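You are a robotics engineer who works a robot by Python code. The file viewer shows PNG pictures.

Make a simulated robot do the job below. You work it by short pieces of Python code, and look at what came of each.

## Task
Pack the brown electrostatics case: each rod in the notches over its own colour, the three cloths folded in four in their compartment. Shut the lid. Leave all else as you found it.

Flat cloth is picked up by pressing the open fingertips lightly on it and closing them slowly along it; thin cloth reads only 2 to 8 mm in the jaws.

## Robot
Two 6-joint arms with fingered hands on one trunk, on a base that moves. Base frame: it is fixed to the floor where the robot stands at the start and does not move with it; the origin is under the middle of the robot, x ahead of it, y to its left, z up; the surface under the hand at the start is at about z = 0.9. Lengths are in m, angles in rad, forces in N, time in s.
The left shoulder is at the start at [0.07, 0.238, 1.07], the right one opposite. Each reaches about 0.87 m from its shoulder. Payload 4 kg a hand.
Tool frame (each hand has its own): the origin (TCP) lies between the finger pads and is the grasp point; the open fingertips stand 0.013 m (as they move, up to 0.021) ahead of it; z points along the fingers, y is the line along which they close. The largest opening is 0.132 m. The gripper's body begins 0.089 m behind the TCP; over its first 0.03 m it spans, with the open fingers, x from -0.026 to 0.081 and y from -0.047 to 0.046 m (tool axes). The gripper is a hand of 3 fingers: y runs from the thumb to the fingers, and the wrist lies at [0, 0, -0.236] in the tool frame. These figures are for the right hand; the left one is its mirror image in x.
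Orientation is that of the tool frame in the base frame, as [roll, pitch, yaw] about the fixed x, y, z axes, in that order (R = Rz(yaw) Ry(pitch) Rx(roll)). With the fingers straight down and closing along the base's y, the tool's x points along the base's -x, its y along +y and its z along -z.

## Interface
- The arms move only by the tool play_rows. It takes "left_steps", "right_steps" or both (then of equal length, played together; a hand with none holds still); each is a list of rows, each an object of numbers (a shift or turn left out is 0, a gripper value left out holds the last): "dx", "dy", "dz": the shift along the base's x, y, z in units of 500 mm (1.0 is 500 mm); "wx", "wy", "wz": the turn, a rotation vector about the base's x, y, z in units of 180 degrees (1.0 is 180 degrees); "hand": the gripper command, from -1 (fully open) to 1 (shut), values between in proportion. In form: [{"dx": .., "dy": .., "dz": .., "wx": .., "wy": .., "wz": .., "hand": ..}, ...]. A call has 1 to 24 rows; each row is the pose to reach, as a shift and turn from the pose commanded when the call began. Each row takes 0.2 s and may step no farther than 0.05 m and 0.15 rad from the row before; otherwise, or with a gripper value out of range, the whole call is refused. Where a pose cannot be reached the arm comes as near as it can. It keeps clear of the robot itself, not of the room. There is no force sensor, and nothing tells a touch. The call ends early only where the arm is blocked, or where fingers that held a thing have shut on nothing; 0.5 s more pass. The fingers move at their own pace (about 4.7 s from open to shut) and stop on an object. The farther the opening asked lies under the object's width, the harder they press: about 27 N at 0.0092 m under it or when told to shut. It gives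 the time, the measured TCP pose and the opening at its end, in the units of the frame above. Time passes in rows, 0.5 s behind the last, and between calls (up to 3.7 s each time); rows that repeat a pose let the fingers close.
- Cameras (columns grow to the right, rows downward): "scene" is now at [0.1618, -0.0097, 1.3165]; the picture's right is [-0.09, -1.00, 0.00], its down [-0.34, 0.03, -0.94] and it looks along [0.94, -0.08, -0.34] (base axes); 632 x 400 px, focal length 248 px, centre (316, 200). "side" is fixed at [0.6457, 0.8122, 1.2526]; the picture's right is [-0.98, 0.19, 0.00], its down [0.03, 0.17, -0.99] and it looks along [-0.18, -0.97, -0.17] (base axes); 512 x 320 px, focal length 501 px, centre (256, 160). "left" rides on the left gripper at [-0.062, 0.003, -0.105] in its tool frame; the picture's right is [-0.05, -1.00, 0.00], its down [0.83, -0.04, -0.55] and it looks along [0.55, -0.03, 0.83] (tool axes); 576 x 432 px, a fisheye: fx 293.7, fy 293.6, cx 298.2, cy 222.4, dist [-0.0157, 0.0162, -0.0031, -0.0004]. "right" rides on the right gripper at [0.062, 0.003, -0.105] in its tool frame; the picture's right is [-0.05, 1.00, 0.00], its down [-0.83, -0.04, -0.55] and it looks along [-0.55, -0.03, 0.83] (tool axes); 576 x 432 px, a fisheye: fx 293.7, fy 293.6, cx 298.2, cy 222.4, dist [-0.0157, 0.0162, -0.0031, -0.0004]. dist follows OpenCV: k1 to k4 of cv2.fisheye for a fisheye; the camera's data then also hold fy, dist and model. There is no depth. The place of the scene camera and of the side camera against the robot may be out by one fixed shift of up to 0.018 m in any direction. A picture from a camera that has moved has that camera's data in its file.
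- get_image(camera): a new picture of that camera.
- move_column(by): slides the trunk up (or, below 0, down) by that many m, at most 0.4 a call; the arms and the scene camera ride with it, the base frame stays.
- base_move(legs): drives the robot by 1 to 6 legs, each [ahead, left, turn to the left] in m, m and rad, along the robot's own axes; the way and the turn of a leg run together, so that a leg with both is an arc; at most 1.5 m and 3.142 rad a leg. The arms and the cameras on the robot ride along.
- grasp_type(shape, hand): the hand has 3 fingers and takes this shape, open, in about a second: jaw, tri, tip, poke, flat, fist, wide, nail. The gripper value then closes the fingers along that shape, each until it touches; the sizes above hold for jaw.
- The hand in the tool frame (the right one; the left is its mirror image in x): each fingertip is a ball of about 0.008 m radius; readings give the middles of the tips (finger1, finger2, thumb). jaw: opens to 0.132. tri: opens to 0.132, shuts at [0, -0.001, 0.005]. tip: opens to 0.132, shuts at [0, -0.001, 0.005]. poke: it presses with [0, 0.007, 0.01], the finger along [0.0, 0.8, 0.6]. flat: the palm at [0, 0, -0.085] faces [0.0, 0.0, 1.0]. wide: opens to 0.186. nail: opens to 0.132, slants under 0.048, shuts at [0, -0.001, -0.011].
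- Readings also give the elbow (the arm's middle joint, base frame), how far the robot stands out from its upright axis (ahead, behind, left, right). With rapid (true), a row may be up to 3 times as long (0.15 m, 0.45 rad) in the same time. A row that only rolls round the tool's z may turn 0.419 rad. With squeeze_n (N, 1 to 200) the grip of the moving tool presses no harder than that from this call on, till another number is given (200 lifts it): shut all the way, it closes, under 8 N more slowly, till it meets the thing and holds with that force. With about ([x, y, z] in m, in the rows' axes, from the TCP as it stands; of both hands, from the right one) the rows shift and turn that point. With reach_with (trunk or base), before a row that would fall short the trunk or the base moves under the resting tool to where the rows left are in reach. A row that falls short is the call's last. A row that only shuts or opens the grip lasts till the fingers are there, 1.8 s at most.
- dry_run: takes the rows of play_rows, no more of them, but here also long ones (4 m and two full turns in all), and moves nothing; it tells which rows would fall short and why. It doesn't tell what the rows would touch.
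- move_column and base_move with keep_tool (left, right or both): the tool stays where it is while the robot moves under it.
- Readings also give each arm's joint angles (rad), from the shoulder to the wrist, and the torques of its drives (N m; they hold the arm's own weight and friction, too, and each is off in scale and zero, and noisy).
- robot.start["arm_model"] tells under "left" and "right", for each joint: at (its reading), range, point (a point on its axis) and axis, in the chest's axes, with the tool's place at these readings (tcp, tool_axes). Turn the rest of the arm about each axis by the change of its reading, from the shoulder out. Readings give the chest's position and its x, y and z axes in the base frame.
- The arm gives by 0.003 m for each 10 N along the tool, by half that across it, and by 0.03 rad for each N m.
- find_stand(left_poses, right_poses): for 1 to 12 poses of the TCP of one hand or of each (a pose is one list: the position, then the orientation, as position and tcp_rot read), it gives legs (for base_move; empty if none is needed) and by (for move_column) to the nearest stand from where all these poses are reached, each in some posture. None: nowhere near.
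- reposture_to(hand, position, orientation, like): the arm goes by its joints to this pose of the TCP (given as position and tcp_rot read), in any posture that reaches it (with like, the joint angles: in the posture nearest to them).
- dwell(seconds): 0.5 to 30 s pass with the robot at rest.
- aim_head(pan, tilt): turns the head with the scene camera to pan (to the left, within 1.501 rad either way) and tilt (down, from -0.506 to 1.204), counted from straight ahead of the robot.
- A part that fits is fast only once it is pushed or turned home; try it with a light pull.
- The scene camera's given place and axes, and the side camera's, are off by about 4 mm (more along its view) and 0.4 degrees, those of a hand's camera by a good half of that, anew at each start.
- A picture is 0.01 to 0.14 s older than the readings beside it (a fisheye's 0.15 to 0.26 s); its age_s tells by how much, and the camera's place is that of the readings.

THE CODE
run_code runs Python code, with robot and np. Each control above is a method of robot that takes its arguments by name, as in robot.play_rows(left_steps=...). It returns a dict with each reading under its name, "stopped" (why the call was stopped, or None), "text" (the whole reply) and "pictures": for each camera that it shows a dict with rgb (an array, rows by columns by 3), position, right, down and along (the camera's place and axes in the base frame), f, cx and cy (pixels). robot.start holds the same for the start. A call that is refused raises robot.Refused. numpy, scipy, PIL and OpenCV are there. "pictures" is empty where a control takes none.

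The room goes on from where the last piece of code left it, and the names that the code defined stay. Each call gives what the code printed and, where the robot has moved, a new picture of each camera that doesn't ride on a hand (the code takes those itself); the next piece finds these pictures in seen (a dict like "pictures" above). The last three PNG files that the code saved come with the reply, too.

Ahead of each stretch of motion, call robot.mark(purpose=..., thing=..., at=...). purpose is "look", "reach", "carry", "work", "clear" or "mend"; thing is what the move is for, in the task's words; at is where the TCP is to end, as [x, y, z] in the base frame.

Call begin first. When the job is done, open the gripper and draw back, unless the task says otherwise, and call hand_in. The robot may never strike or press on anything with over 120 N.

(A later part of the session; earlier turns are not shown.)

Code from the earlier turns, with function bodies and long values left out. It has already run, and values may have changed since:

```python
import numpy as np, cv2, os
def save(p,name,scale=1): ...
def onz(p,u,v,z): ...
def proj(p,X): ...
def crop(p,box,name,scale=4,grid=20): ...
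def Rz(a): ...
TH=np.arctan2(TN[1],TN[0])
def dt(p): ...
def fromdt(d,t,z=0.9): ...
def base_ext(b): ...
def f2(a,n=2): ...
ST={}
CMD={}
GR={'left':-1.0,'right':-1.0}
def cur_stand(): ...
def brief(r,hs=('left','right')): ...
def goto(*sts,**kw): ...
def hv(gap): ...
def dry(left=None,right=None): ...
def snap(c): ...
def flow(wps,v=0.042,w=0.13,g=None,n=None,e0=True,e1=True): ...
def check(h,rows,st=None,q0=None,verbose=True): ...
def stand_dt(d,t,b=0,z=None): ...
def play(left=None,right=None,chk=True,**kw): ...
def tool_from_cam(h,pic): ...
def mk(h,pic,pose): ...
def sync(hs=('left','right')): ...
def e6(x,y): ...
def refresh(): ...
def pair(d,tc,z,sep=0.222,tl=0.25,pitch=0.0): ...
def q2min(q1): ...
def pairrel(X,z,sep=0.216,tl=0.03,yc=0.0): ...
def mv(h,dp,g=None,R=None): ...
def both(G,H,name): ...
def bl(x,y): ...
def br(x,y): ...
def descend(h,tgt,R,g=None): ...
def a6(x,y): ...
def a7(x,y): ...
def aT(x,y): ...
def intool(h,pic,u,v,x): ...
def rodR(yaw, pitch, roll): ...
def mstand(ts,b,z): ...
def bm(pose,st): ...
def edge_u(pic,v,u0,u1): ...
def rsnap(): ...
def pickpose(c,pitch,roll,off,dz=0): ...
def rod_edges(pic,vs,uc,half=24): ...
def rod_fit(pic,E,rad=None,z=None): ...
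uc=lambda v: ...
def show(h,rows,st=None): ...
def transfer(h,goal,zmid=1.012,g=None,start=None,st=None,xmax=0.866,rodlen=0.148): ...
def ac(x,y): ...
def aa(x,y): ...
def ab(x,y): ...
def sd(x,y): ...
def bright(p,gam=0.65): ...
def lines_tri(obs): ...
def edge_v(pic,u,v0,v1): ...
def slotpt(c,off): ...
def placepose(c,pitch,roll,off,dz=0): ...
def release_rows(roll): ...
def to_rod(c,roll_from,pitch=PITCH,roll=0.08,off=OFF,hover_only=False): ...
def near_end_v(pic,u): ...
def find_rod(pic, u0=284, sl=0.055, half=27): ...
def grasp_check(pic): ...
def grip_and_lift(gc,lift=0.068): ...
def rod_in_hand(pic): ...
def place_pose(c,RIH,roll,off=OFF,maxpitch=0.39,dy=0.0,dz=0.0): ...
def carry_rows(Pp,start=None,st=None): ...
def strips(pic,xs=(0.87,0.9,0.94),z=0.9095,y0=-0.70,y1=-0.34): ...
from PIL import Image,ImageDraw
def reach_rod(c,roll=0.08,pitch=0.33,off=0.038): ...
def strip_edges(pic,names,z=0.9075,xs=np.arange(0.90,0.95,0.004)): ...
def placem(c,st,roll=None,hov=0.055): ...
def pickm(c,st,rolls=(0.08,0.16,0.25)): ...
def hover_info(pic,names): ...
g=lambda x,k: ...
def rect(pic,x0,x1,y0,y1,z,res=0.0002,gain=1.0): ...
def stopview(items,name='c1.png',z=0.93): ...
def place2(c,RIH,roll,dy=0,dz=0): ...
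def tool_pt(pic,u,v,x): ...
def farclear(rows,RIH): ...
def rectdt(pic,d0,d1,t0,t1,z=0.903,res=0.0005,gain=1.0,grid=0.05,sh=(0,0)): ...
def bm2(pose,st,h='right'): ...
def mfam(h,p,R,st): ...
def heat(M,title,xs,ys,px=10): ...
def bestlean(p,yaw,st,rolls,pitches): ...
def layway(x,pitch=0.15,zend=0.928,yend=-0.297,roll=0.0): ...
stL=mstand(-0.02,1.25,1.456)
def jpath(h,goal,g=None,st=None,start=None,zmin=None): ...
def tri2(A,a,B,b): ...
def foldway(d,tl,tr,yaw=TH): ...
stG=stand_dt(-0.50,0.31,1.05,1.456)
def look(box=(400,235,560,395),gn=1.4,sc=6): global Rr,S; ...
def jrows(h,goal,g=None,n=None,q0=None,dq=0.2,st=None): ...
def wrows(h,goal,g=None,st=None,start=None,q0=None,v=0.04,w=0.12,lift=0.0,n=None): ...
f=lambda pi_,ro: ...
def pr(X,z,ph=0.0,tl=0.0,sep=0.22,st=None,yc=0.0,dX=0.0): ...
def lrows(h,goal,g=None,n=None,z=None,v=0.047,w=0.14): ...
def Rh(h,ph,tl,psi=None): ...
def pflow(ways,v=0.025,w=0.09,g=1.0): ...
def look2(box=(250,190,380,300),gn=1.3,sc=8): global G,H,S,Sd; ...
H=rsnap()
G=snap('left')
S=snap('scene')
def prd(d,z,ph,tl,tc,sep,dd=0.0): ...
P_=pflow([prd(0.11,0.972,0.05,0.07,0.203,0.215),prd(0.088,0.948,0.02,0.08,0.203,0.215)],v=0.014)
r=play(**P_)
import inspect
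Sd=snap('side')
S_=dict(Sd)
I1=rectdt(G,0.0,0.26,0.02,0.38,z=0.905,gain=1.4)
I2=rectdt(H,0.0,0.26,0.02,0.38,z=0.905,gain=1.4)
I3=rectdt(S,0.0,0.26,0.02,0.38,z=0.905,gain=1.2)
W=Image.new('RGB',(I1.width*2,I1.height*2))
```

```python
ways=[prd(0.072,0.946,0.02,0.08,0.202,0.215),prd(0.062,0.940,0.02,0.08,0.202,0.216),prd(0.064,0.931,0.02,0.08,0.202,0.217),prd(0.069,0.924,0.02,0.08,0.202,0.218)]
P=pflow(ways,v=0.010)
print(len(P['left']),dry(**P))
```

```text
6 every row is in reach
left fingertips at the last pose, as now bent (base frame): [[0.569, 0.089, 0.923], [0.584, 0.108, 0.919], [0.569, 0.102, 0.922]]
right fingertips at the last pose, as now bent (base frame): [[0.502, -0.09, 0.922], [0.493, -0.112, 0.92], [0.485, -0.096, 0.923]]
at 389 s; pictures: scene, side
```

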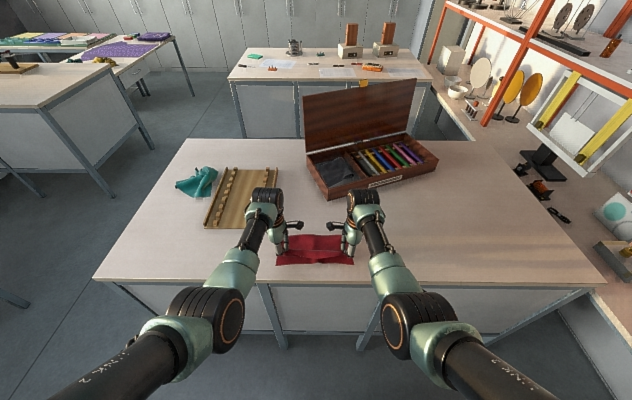

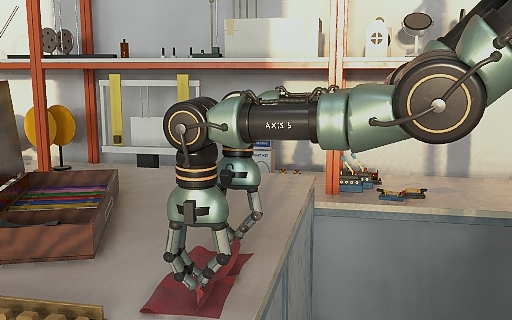

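```python
robot.mark(purpose='work',thing='red cloth (first fold)',at=list(map(float,fromdt(0.069,0.093,0.924))))
r=play(**P);print(r['text'][:400])
look2(box=(250,215,380,290),gn=1.3,sc=8)
Sd=snap('side');S_=dict(Sd);S_['rgb']=g(Sd['rgb'].astype(float),1.3);crop(S_,(130,200,280,320),'c2.png',8,20)
```

```text
left 6 rows, margin -0.0 (3, [0.56, -0.22, 0.98, -0.11, -1.52, 0.12]) max step 0.06 end [0.59, -0.21, 0.89, -0.1, -1.46, 0.13]
right 6 rows, margin 0.01 (3, [0.55, -0.21, 1.0, -0.1, -1.53, 0.11]) max step 0.06 end [0.58, -0.2, 0.91, -0.09, -1.48, 0.11]
time_s: 391.0
left_position: [0.5728, 0.1002, 0.9246]
left_tcp_rot: [3.122, 0.077, 1.185]
left_finger_gap: 0.0005
left_shape: jaw
left_fingertips: [[-0.0113, 0.0012, 0.0024], [0.0122, 0.0081, 0.0045], [0.0007, -0.0037, 0.0027]]
left_joint angles: [0.592, -0.218, 0.0, 0.901, -0.108, -1.471, 0.126]
left_joint torques: [12.83, -3.05, 0.72, 5.64, 0.01, -0.05, -0.05]
left_elbow: [0.303, 0.279, 1.213]
r
at 391 s; pictures: scene, side, r.png, c1.png, c2.png
```

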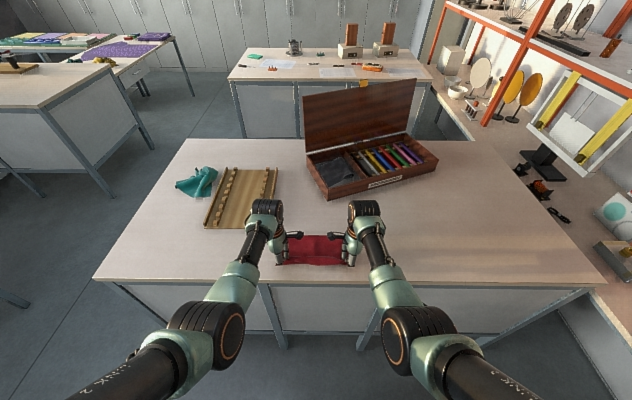

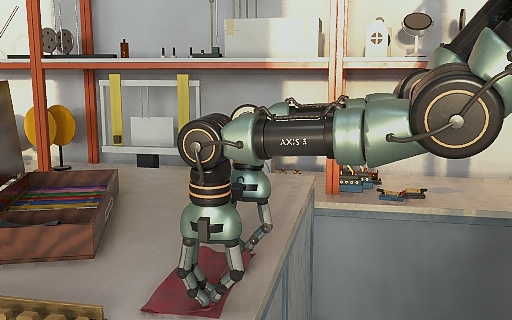

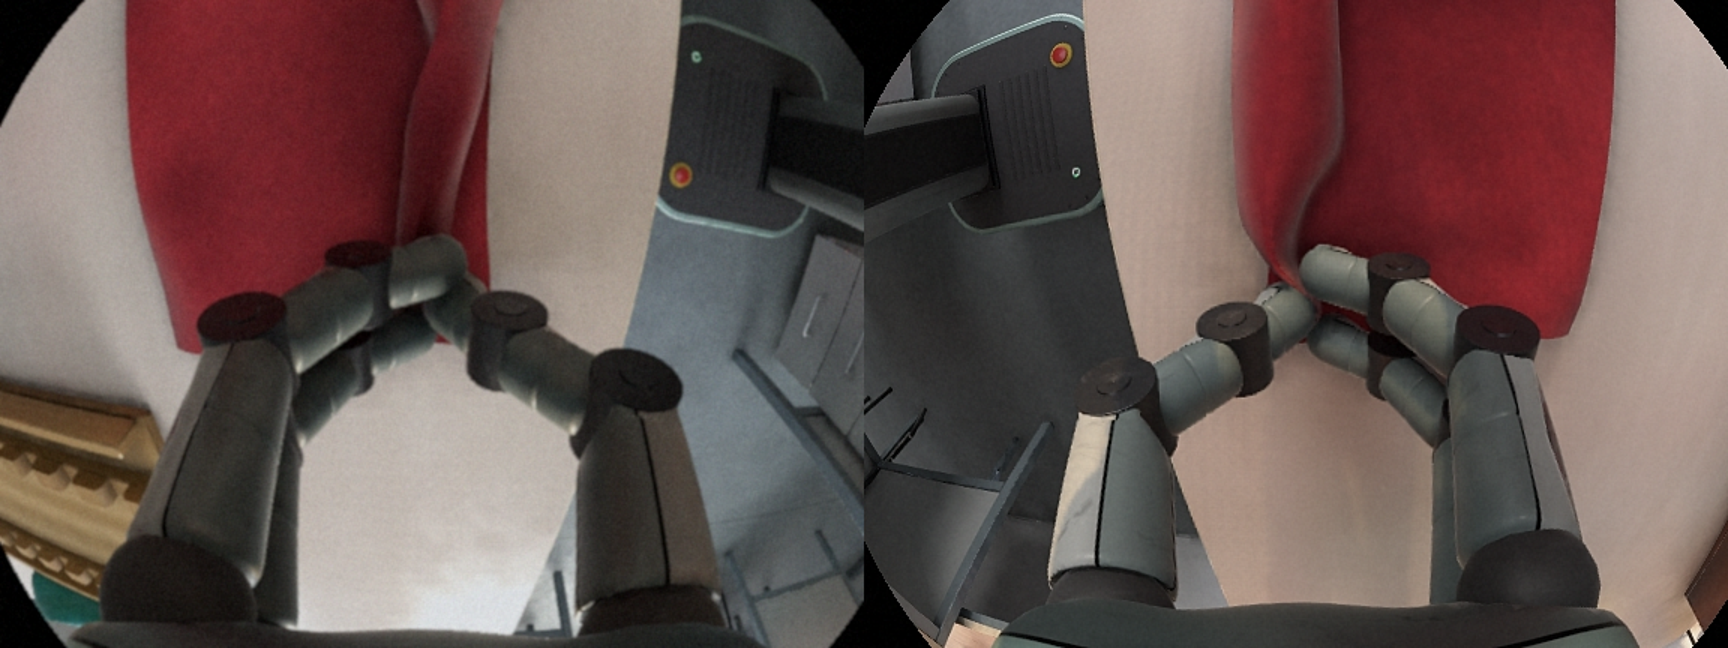

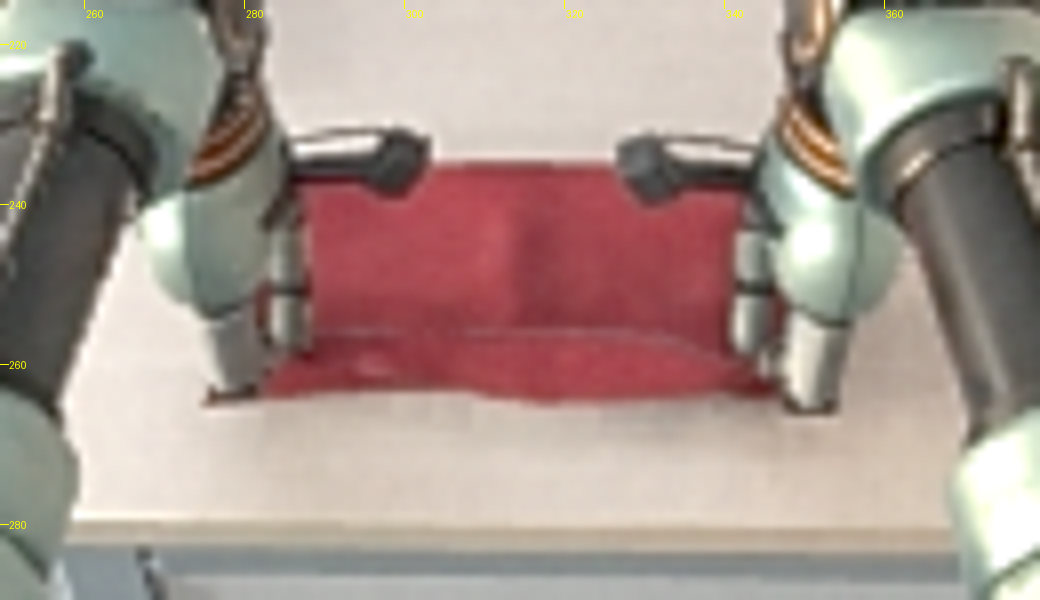

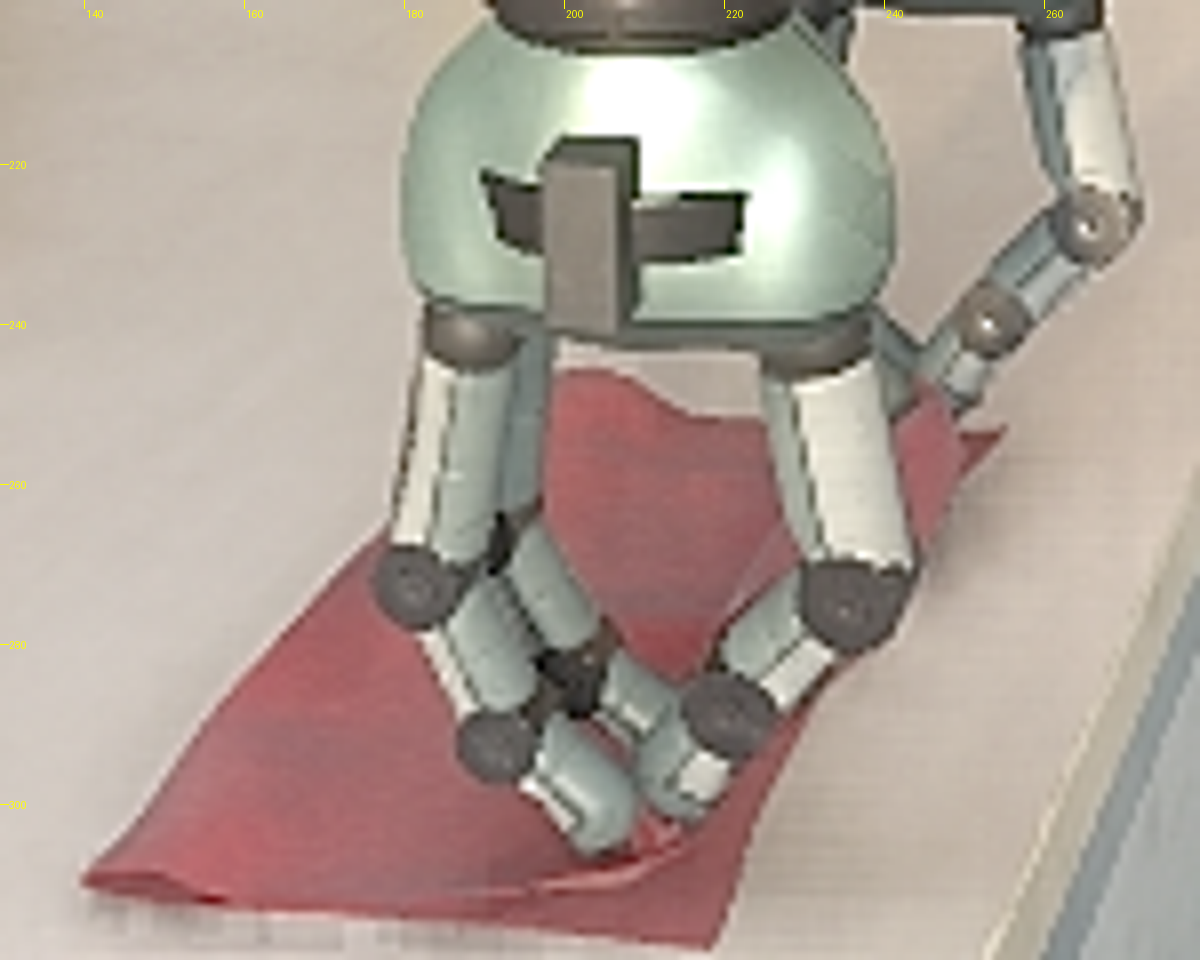

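```python
robot.mark(purpose='clear',thing='red cloth',at=list(map(float,fromdt(0.085,0.08,0.99))))
a=prd(0.068,0.921,0.02,0.08,0.202,0.219)
L=[(a[0][0],a[0][1],1.0),(a[0][0],a[0][1],hv(0.024))];R=[(a[1][0],a[1][1],1.0),(a[1][0],a[1][1],hv(0.024))]
w1=prd(0.068,0.945,0.02,0.08,0.202,0.225);w2=prd(0.085,0.99,0.02,0.06,0.202,0.25)
L+=flow([a[0],w1[0],w2[0]],v=0.022,g=hv(0.03),n=5);R+=flow([a[1],w1[1],w2[1]],v=0.022,g=hv(0.03),n=5)
print(dry(left=L,right=R)[:200])
r=play(left=L,right=R);print(r['left_finger_gap'],r['right_finger_gap'])
look2(box=(250,205,380,290),gn=1.3,sc=8)
Sd=snap('side');S_=dict(Sd);S_['rgb']=g(Sd['rgb'].astype(float),1.3);crop(S_,(130,200,280,320),'c2.png',8,20)
I1=rectdt(G,0.0,0.26,0.02,0.38,z=0.905,gain=1.4);I2=rectdt(H,0.0,0.26,0.02,0.38,z=0.905,gain=1.4);I3=rectdt(S,0.0,0.26,0.02,0.38,z=0.905,gain=1.2)
W=Image.new('RGB',(I1.width*2,I1.height*2));W.paste(I1,(0,0));W.paste(I2,(I1.width,0));W.paste(I3,(0,I1.height));W.save('c1.png')
```

```text
every row is in reach
left fingertips at the last pose, as now bent (base frame): [[0.59, 0.098, 0.989], [0.605, 0.117, 0.985], [0.59, 0.111, 0.988]]
right fingertips at the last pose, as now bent (ba
left 7 rows, margin 0.01 (3, [0.57, -0.21, 1.0, -0.1, -1.55, 0.12]) max step 0.07 end [0.64, -0.2, 1.03, -0.11, -1.65, 0.11]
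right 7 rows, margin 0.02 (3, [0.56, -0.2, 1.02, -0.09, -1.56, 0.11]) max step 0.07 end [0.63, -0.19, 1.05, -0.09, -1.66, 0.1]
0.0303 0.0286
at 394 s; pictures: scene, side, r.png, c2.png, c1.png
```

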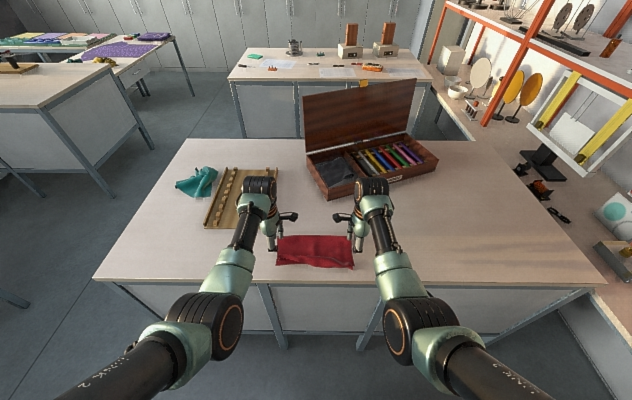

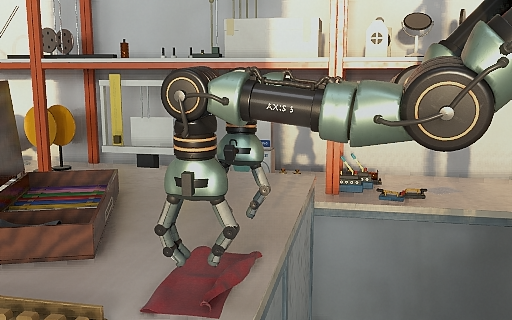

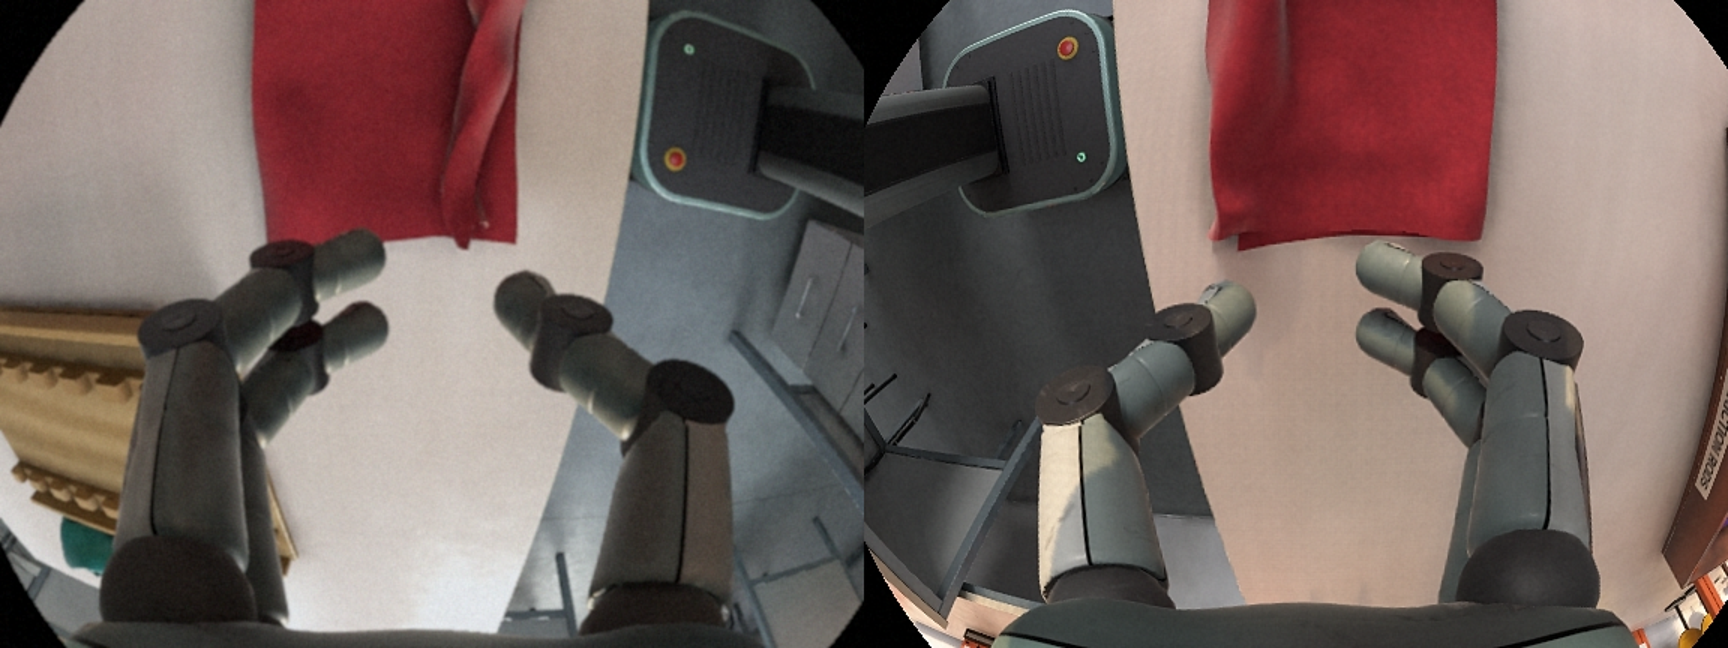

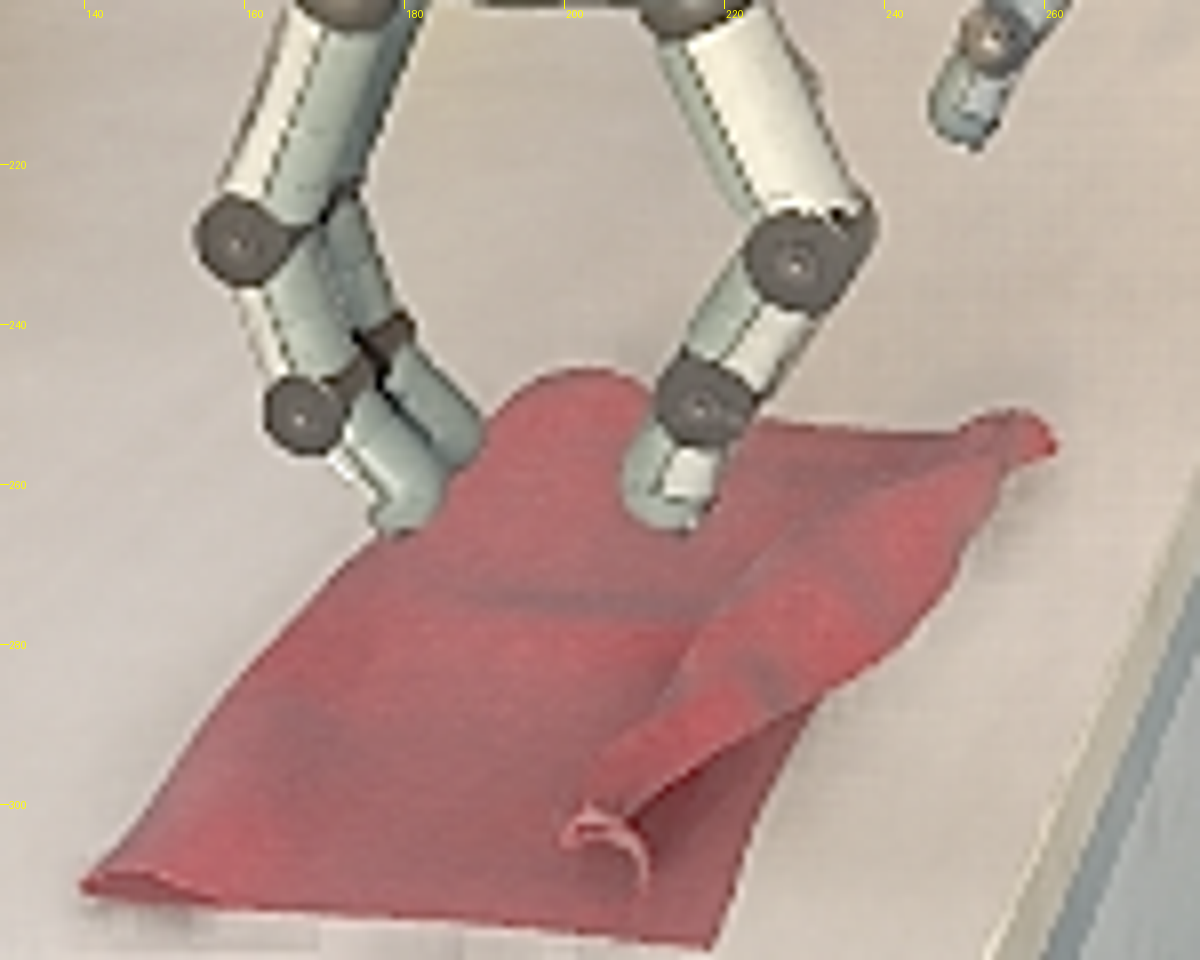

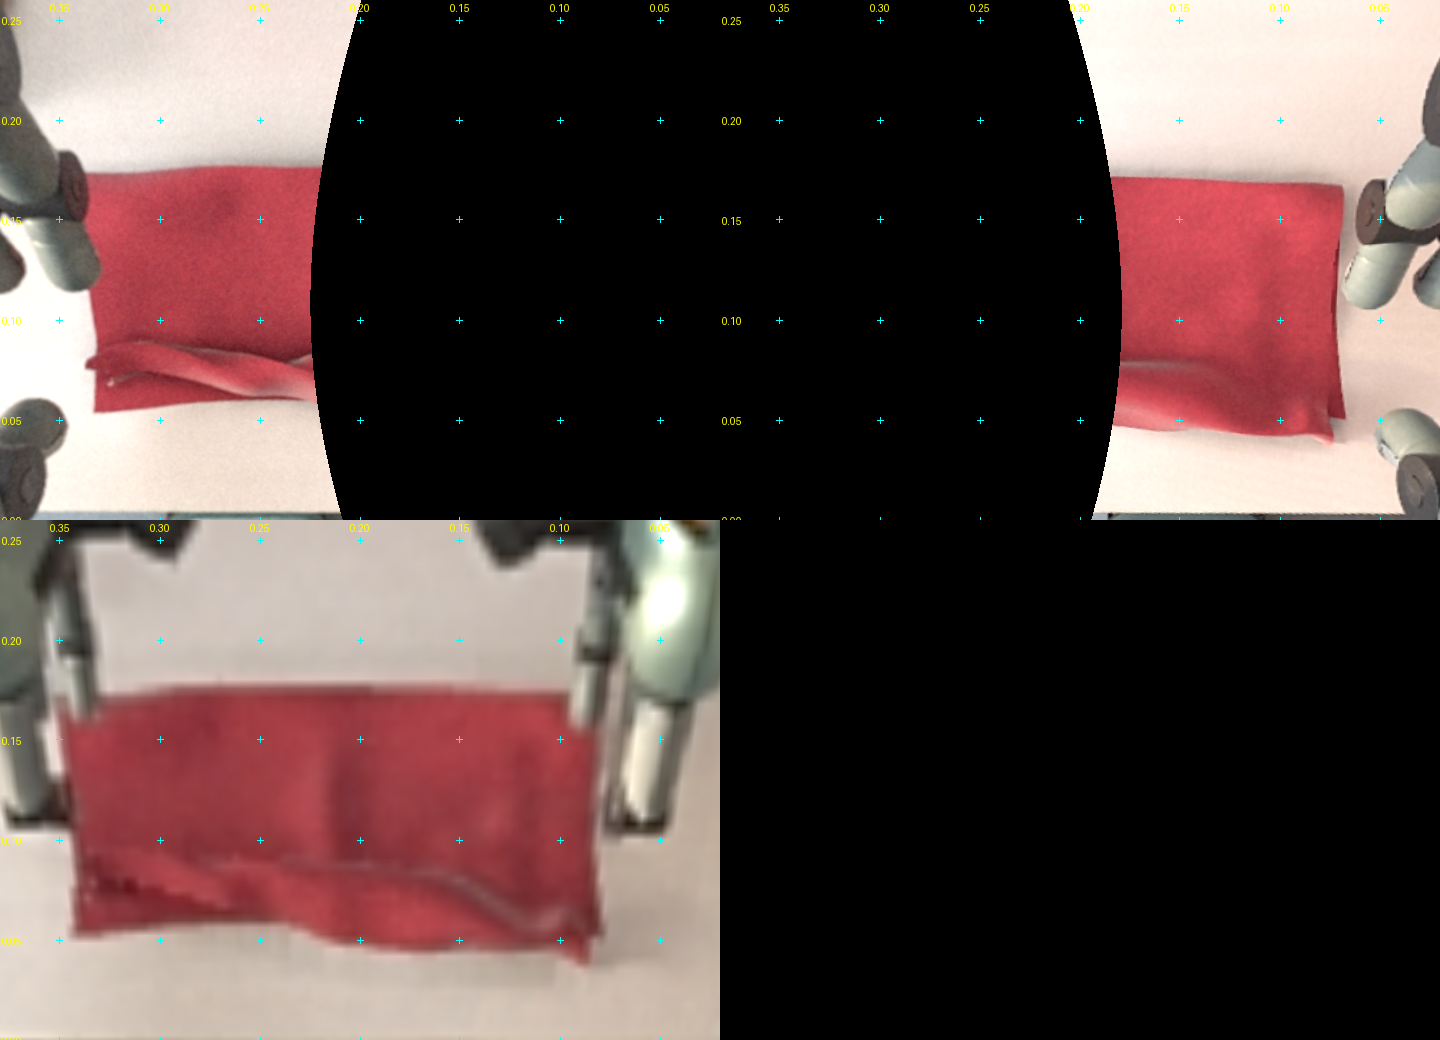

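```python
print(stG,stL,dt(np.array(stG[:2])))
am=robot.start['arm_model']['right'];print(am)
```

```text
(np.float64(0.047429368225428134), np.float64(0.31539729711862907), np.float64(0.663364427723891), 1.456) (np.float64(0.12971800475408793), np.float64(-0.06510112385567786), np.float64(0.863364427723891), 1.456) [-0.5   0.31]
{'at': [0.50597, 2.54329, 0.0, 2.02615, -0.51906, 1.68616, 1.8223], 'range': [[-1.15192, 2.96706], [-0.40143, 2.56563], [0.0, 0.0], [0.03491, 2.51327], [-2.86234, 2.86234], [-2.00713, 2.00713], [-3.00197, 3.00197]], 'point': [[0.0692, -0.1678, 0.0005], [0.0692, -0.2376, 0.0005], [0.0306, -0.2918, 0.07], [-0.0332, -0.4181, 0.2466], [0.0646, -0.4083, 0.2843], [0.2709, -0.3551, 0.3096], [0.2711, -0.3551, 0.2546]], 'axis': [[0.0, -1.0, 0.0], [-0.8744, 0.0, -0.4852], [0.0, 0.0, 0.0], [-0.2733, 0.8263, 0.4924], [0.9616, 0.2477, 0.118], [-0.2494, 0.9684, -0.0002], [0.0029, 0.0005, -1.0]], 'slides': [False, False, False, False, False, False, False], 'tcp': [0.2716, -0.355, 0.0733], 'tool_axes': [[-1.0, -0.0006, -0.0029], [-0.0006, 1.0, 0.0005], [0.0029, 0.0005, -1.0]]}
at 394 s; pictures: none, as the robot has not moved
```

```python
st=cur_stand()
stR=stand_dt(-0.50,0.011,1.05)
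def tochest(pose,sa,sb):
    # pose given for stand sa -> the same chest-relative pose at stand sb
    Ra,Rb=Rz(sa[2]),Rz(sb[2]);p=Ra.T@(pose[0]-np.array([sa[0],sa[1],sa[3]]))
    return (Rb@p+np.array([sb[0],sb[1],sb[3]]),Rb@Ra.T@pose[1])
Rp=rodR(TH+0.02,0,0.045)[0]
above=(fromdt(0.112,0.313,0.985),Rp)
goalR=tochest(above,stR,st)
print(bm2(above,stR),dt(goalR[0]))
def LP(d,t,z,ph=0.02,tl=0.2): return (fromdt(d,t,z),Rh('left',ph,tl))
WL=[CMD['left'],LP(0.112,0.312,0.955,0.03,0.13),LP(0.113,0.303,0.926,0.03,0.18),LP(0.103,0.303,0.9195,0.03,0.2),LP(0.075,0.309,0.9195,0.0,0.2),LP(0.047,0.316,0.9195,-0.03,0.22),LP(0.038,0.32,0.935,-0.03,0.24),LP(0.06,0.35,0.99,0.0,0.2)]
for w in WL: print(round(bm2(w,st,'left'),2),end=' ')
L=flow(WL[:4],v=0.025,g=hv(0.012),e1=False)+flow(WL[3:7],v=0.014,g=hv(0.012),e0=False,e1=False)+flow(WL[6:],v=0.03,g=hv(0.012),e0=False)
print(len(L));check('left',L)
R=flow([CMD['right'],goalR],v=0.045,w=0.145,g=hv(0.04));print(len(R));check('right',R)
print([f2(dt(x[0]),3)+[round(x[0][2],3)] for x in R])
print(dry(left=L+[L[-1]]*(len(R)-len(L)),right=R)[:300])
```

```text
0.2889613209453803 [ 0.055  -0.1741]
0.04 0.11 0.13 0.12 0.09 0.07 0.06 0.11 14
left 14 rows, margin 0.06 (0, [0.67, -0.2, 0.96, -0.08, -1.61, 0.12]) max step 0.16 end [0.54, -0.1, 1.2, 0.11, -1.73, 0.07]
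20
right 20 rows, margin 0.06 (0, [0.62, -0.18, 1.07, -0.09, -1.67, 0.16]) max step 0.13 end [0.58, 0.28, 1.09, 0.21, -1.72, 2.47]
[[0.084, 0.07, np.float64(0.99)], [0.083, 0.058, np.float64(0.99)], [0.081, 0.045, np.float64(0.989)], [0.08, 0.032, np.float64(0.989)], [0.078, 0.018, np.float64(0.989)], [0.076, 0.005, np.float64(0.989)], [0.075, -0.008, np.float64(0.988)], [0.073, -0.022, np.float64(0.988)], [0.072, -0.035, np.float64(0.988)], [0.07, -0.049, np.float64(0.988)], [0.068, -0.062, np.float64(0.987)], [0.067, -0.075, np.float64(0.987)], [0.065, -0.089, np.float64(0.987)], [0.064, -0.102, np.float64(0.986)], [0.062, -0.115, np.float64(0.986)], [0.06, -0.129, np.float64(0.986)], [0.059, -0.142, np.float64(0.986)], [0.057, -0.155, np.float64(0.985)], [0.056, -0.167, np.float64(0.985)], [0.055, -0.174, np.float64(0.985)]]
every row is in reach
left fingertips at the last pose, as now bent (base frame): [[0.596, 0.12, 0.988], [0.603, 0.142, 0.983], [0.556, 0.148, 0.986]]
right fingertips at the last pose, as now bent (base frame): [[0.356, -0.356, 0.982], [0.352, -0.332, 0.981], [0.4, -0.337, 0.981]]
at 394 s; pictures: scene, side
```

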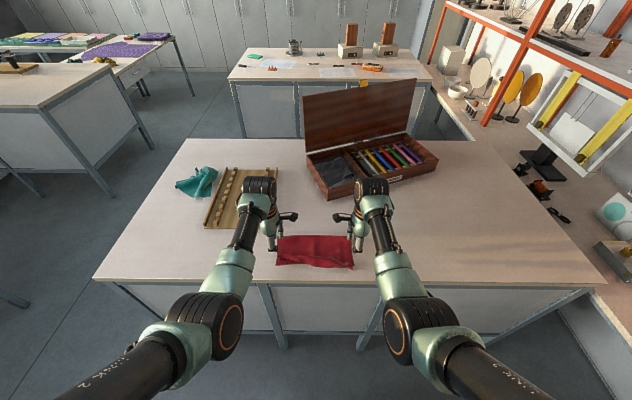

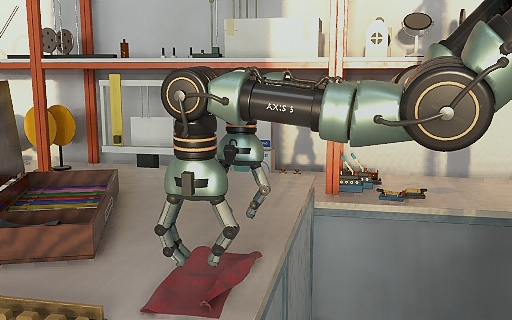

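```python
WL=[CMD['left'],LP(0.115,0.312,0.955,0.04,0.13),LP(0.118,0.304,0.926,0.04,0.18),LP(0.107,0.304,0.9195,0.03,0.2),LP(0.075,0.309,0.9195,0.0,0.2),LP(0.047,0.316,0.9195,-0.03,0.22),LP(0.038,0.32,0.935,-0.03,0.24),LP(0.06,0.35,0.995,0.0,0.2)]
L=flow(WL[:4],v=0.017,g=hv(0.012),e1=False)+flow(WL[3:7],v=0.010,g=hv(0.012),e0=False,e1=False)+flow(WL[6:],v=0.022,g=hv(0.012),e0=False)
print(len(L))
robot.mark(purpose='work',thing='red cloth (smooth the corner)',at=list(map(float,WL[5][0])))
r=play(left=L,right=R)
look2(box=(250,205,380,290),gn=1.3,sc=8)
Sd=snap('side');S_=dict(Sd);S_['rgb']=g(Sd['rgb'].astype(float),1.3);crop(S_,(130,200,280,320),'c2.png',8,20)
I1=rectdt(G,0.0,0.26,0.02,0.38,z=0.905,gain=1.4);I3=rectdt(S,0.0,0.26,0.02,0.38,z=0.905,gain=1.2)
W=Image.new('RGB',(I1.width*2,I1.height));W.paste(I1,(0,0));W.paste(I3,(I1.width,0));W.save('c1.png')
```

```text
20
left 20 rows, margin 0.05 (0, [0.66, -0.2, 0.98, -0.09, -1.62, 0.12]) max step 0.17 end [0.54, -0.1, 1.21, 0.11, -1.74, 0.07]
right 20 rows, margin 0.06 (0, [0.62, -0.18, 1.07, -0.09, -1.67, 0.16]) max step 0.13 end [0.58, 0.28, 1.09, 0.21, -1.72, 2.47]
at 399 s; pictures: scene, side, r.png, c2.png, c1.png
```

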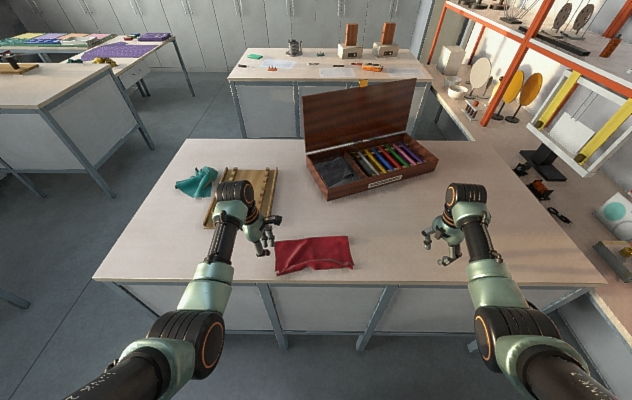

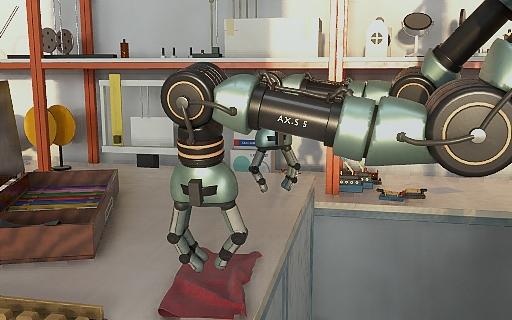

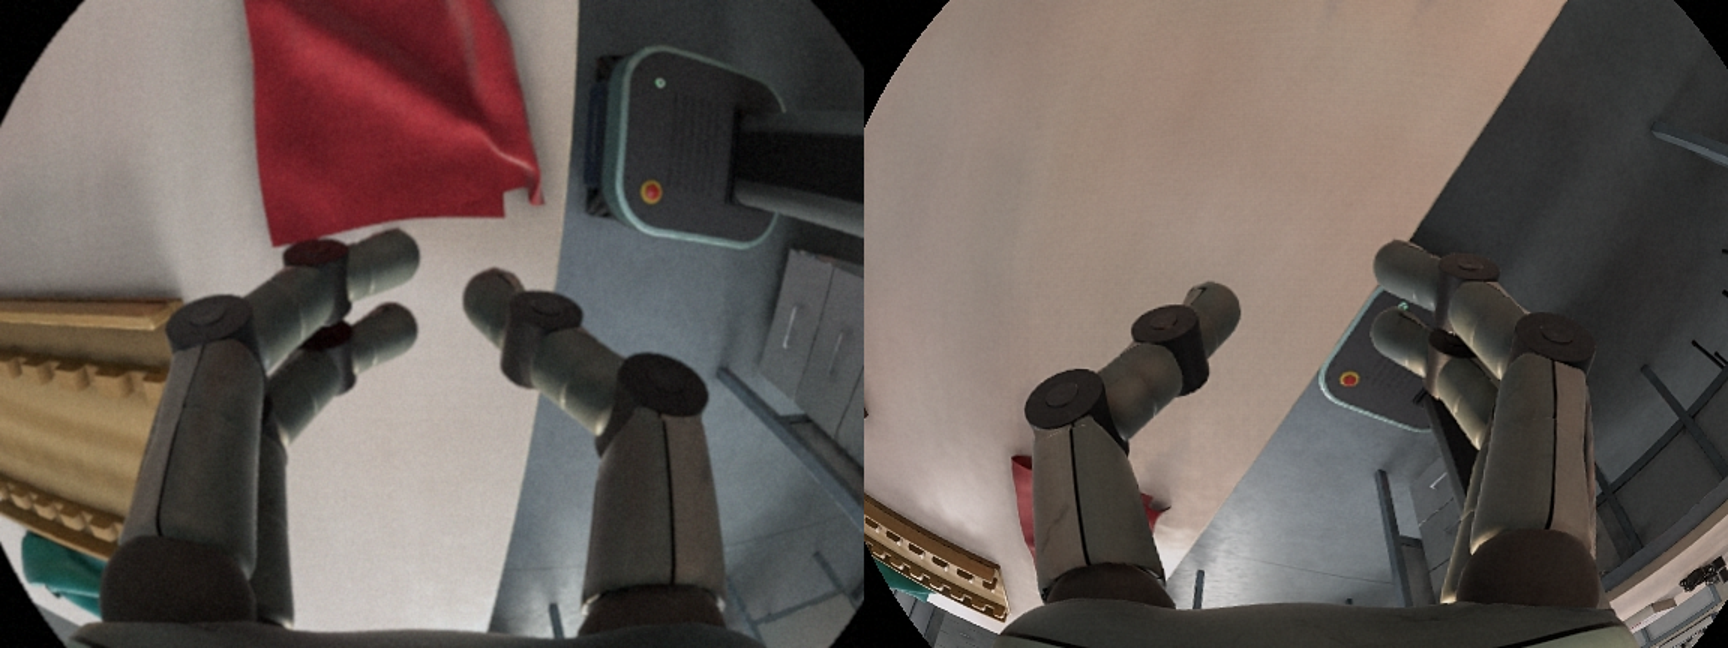

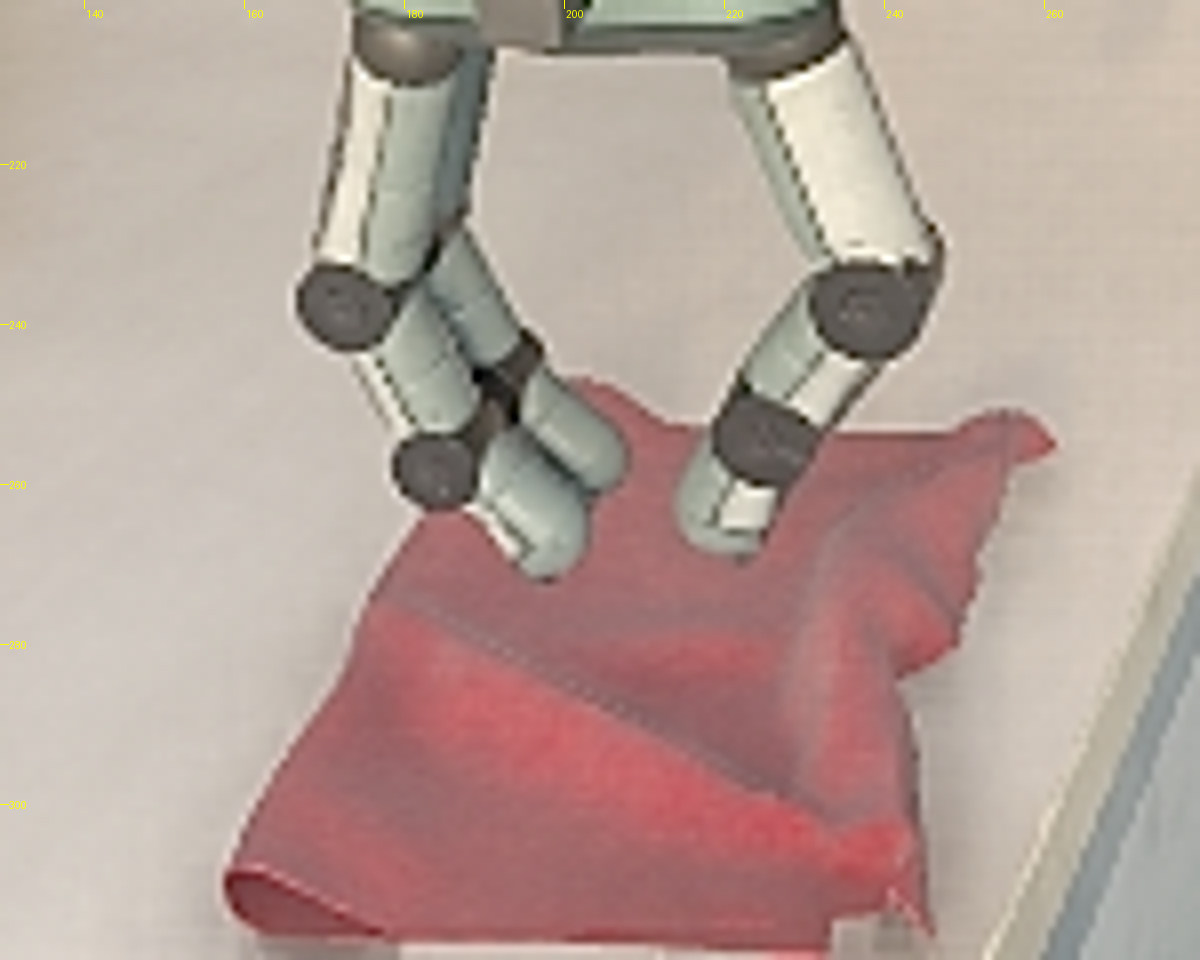

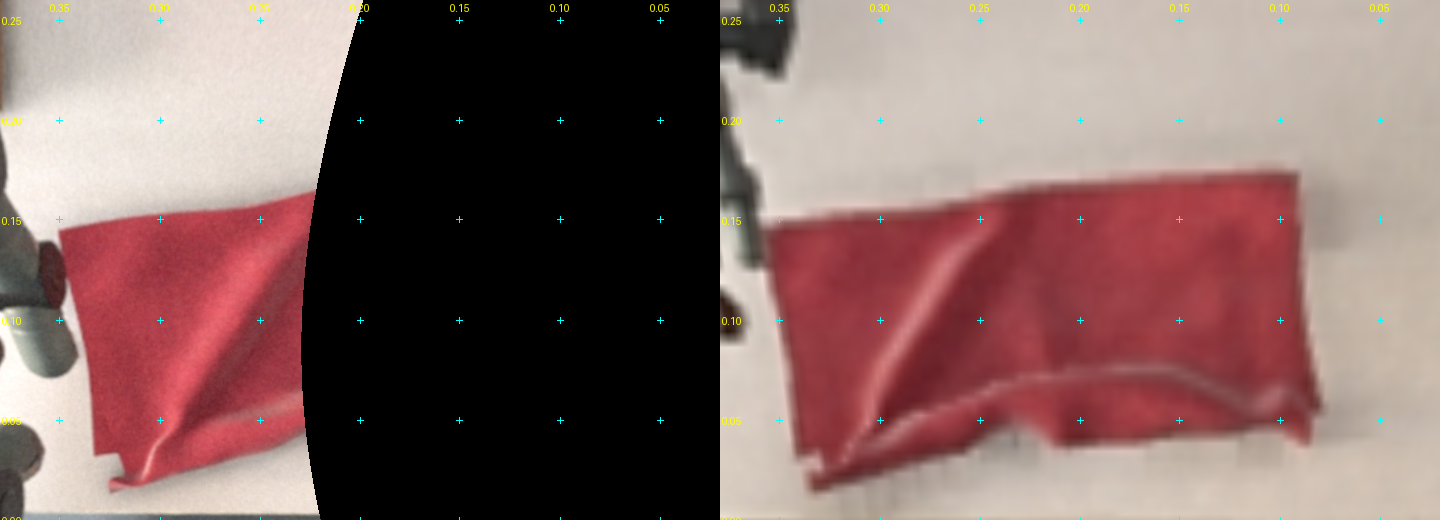

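```python
print([round(base_ext(b),3) for b in np.arange(0,1.3,0.15)])
stR=stand_dt(-0.505,0.016,1.05)
robot.mark(purpose='reach',thing='red cloth (second fold)',at=list(map(float,fromdt(0.107,0.318,0.985))))
r=goto(stR);print(r['stopped'],dt(np.array(cur_stand()[:2])),cur_stand())
sync()
r=robot.aim_head(pan=-0.75,tilt=0.7)
H=rsnap();S=snap('scene');Sd=snap('side');save(H,'r.png',2)
I1=rectdt(H,-0.02,0.24,0.02,0.38,z=0.904,gain=1.4);I3=rectdt(S,-0.02,0.24,0.02,0.38,z=0.904,gain=1.2)
W=Image.new('RGB',(I1.width*2,I1.height));W.paste(I1,(0,0));W.paste(I3,(I1.width,0));W.save('c1.png')
print(dt(CMD['right'][0]),CMD['right'][0][2])
```

```text
[np.float64(0.245), np.float64(0.264), np.float64(0.279), np.float64(0.29), np.float64(0.296), np.float64(0.297), np.float64(0.294), np.float64(0.286), np.float64(0.273)]
None [-0.5054  0.021 ] (-0.0665, 0.0498, np.float64(0.6753656200427558), 1.456)
left sync shift [0.0014, 0.0016, 0.0001] 0.0017
right sync shift [-0.0001, -0.0007, -0.0002] 0.0016
[0.1009 0.3284] 0.9852576104511008
at 403 s; pictures: scene, side, r.png, c1.png
```

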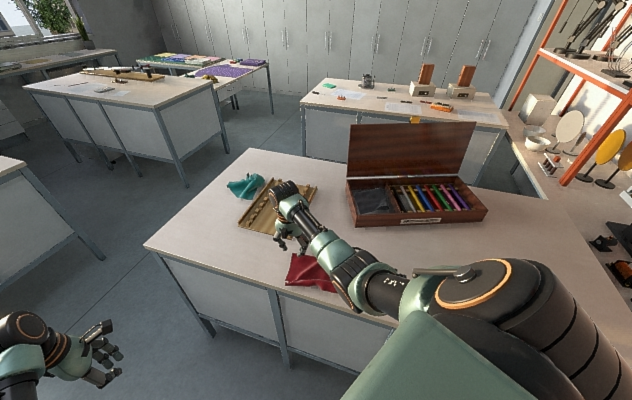

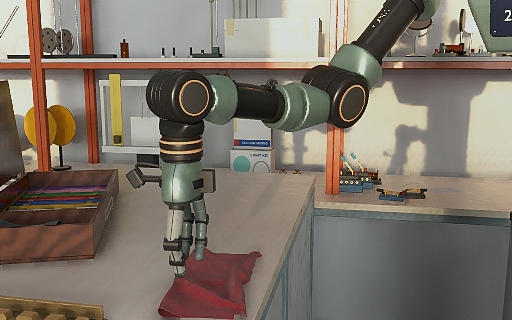

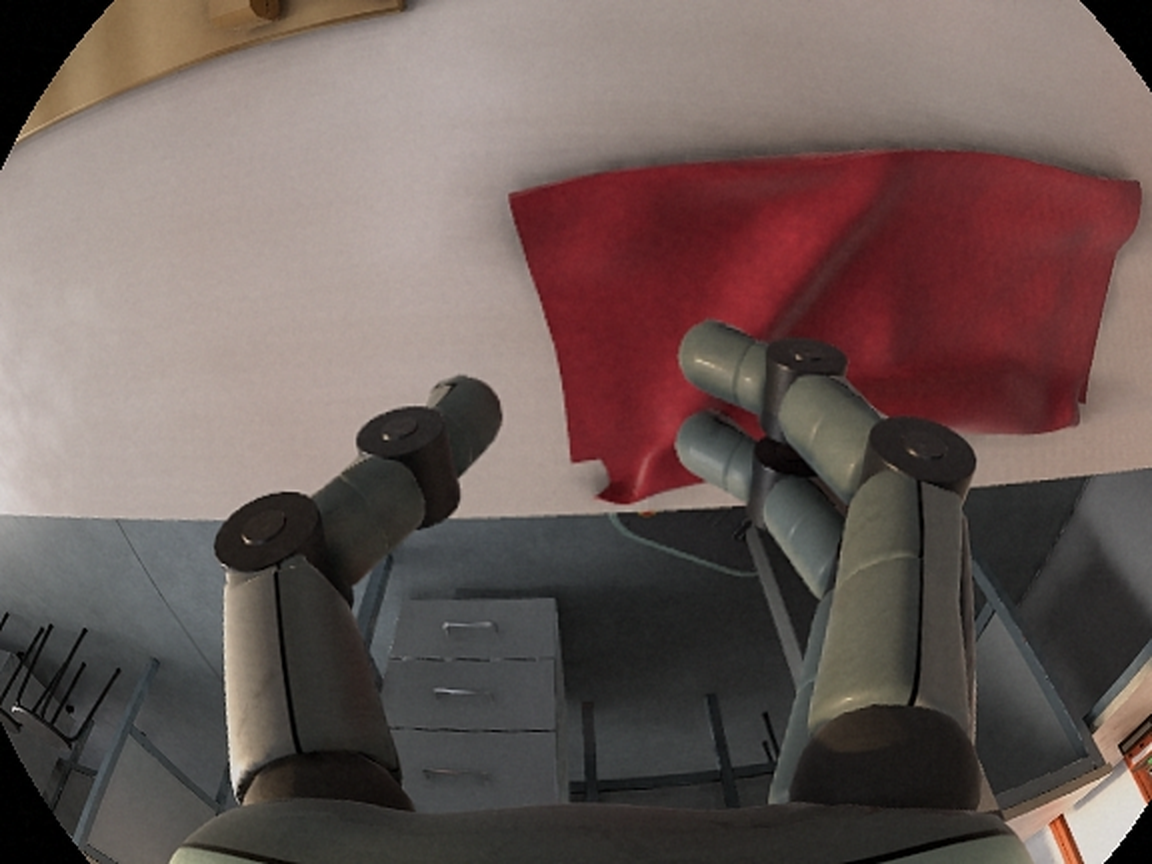

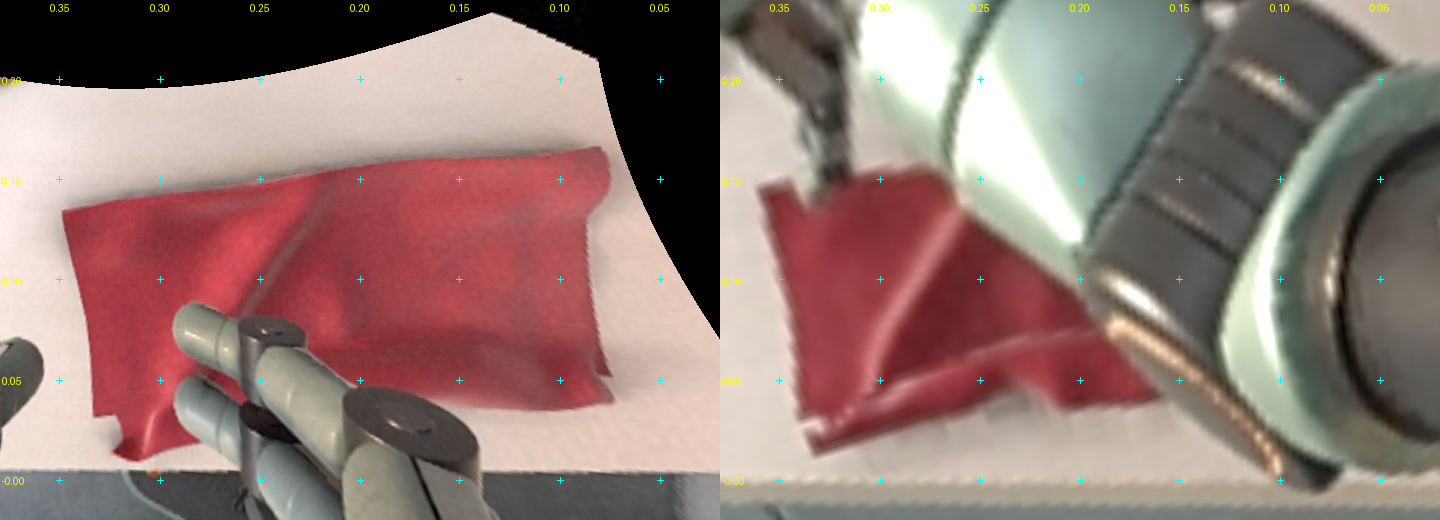

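```python
yw=TH+0.14;Rp=rodR(yw,0,0.045)[0];tg=fromdt(0.082,0.317,0.9105)
yv=Rp[:,1].copy();yv[2]=0;yv/=np.linalg.norm(yv)
robot.mark(purpose='reach',thing='red cloth (left end)',at=list(map(float,tg)))
rows=descend('right',tg,Rp,g=hv(0.04))
r=play(right=rows,squeeze_n=15);print(r['right_position'],r['right_finger_gap'],r['right_fingertips'])
H=rsnap();save(H,'r.png',2)
Sd=snap('side');S_=dict(Sd);S_['rgb']=g(Sd['rgb'].astype(float),1.3);crop(S_,(130,200,280,320),'c2.png',8,20)
```

```text
right 6 rows, margin 0.31 (0, [0.55, 0.28, 1.09, 0.2, -1.7, 2.45]) max step 0.07 end [0.5, 0.24, 0.99, 0.18, -1.54, 2.36]
[0.5891, 0.1037, 0.9147] 0.0389 [[0.0117, 0.0279, 0.0046], [-0.0121, 0.028, 0.0064], [0.0008, -0.0275, 0.0041]]
at 405 s; pictures: scene, side, r.png, c2.png
```

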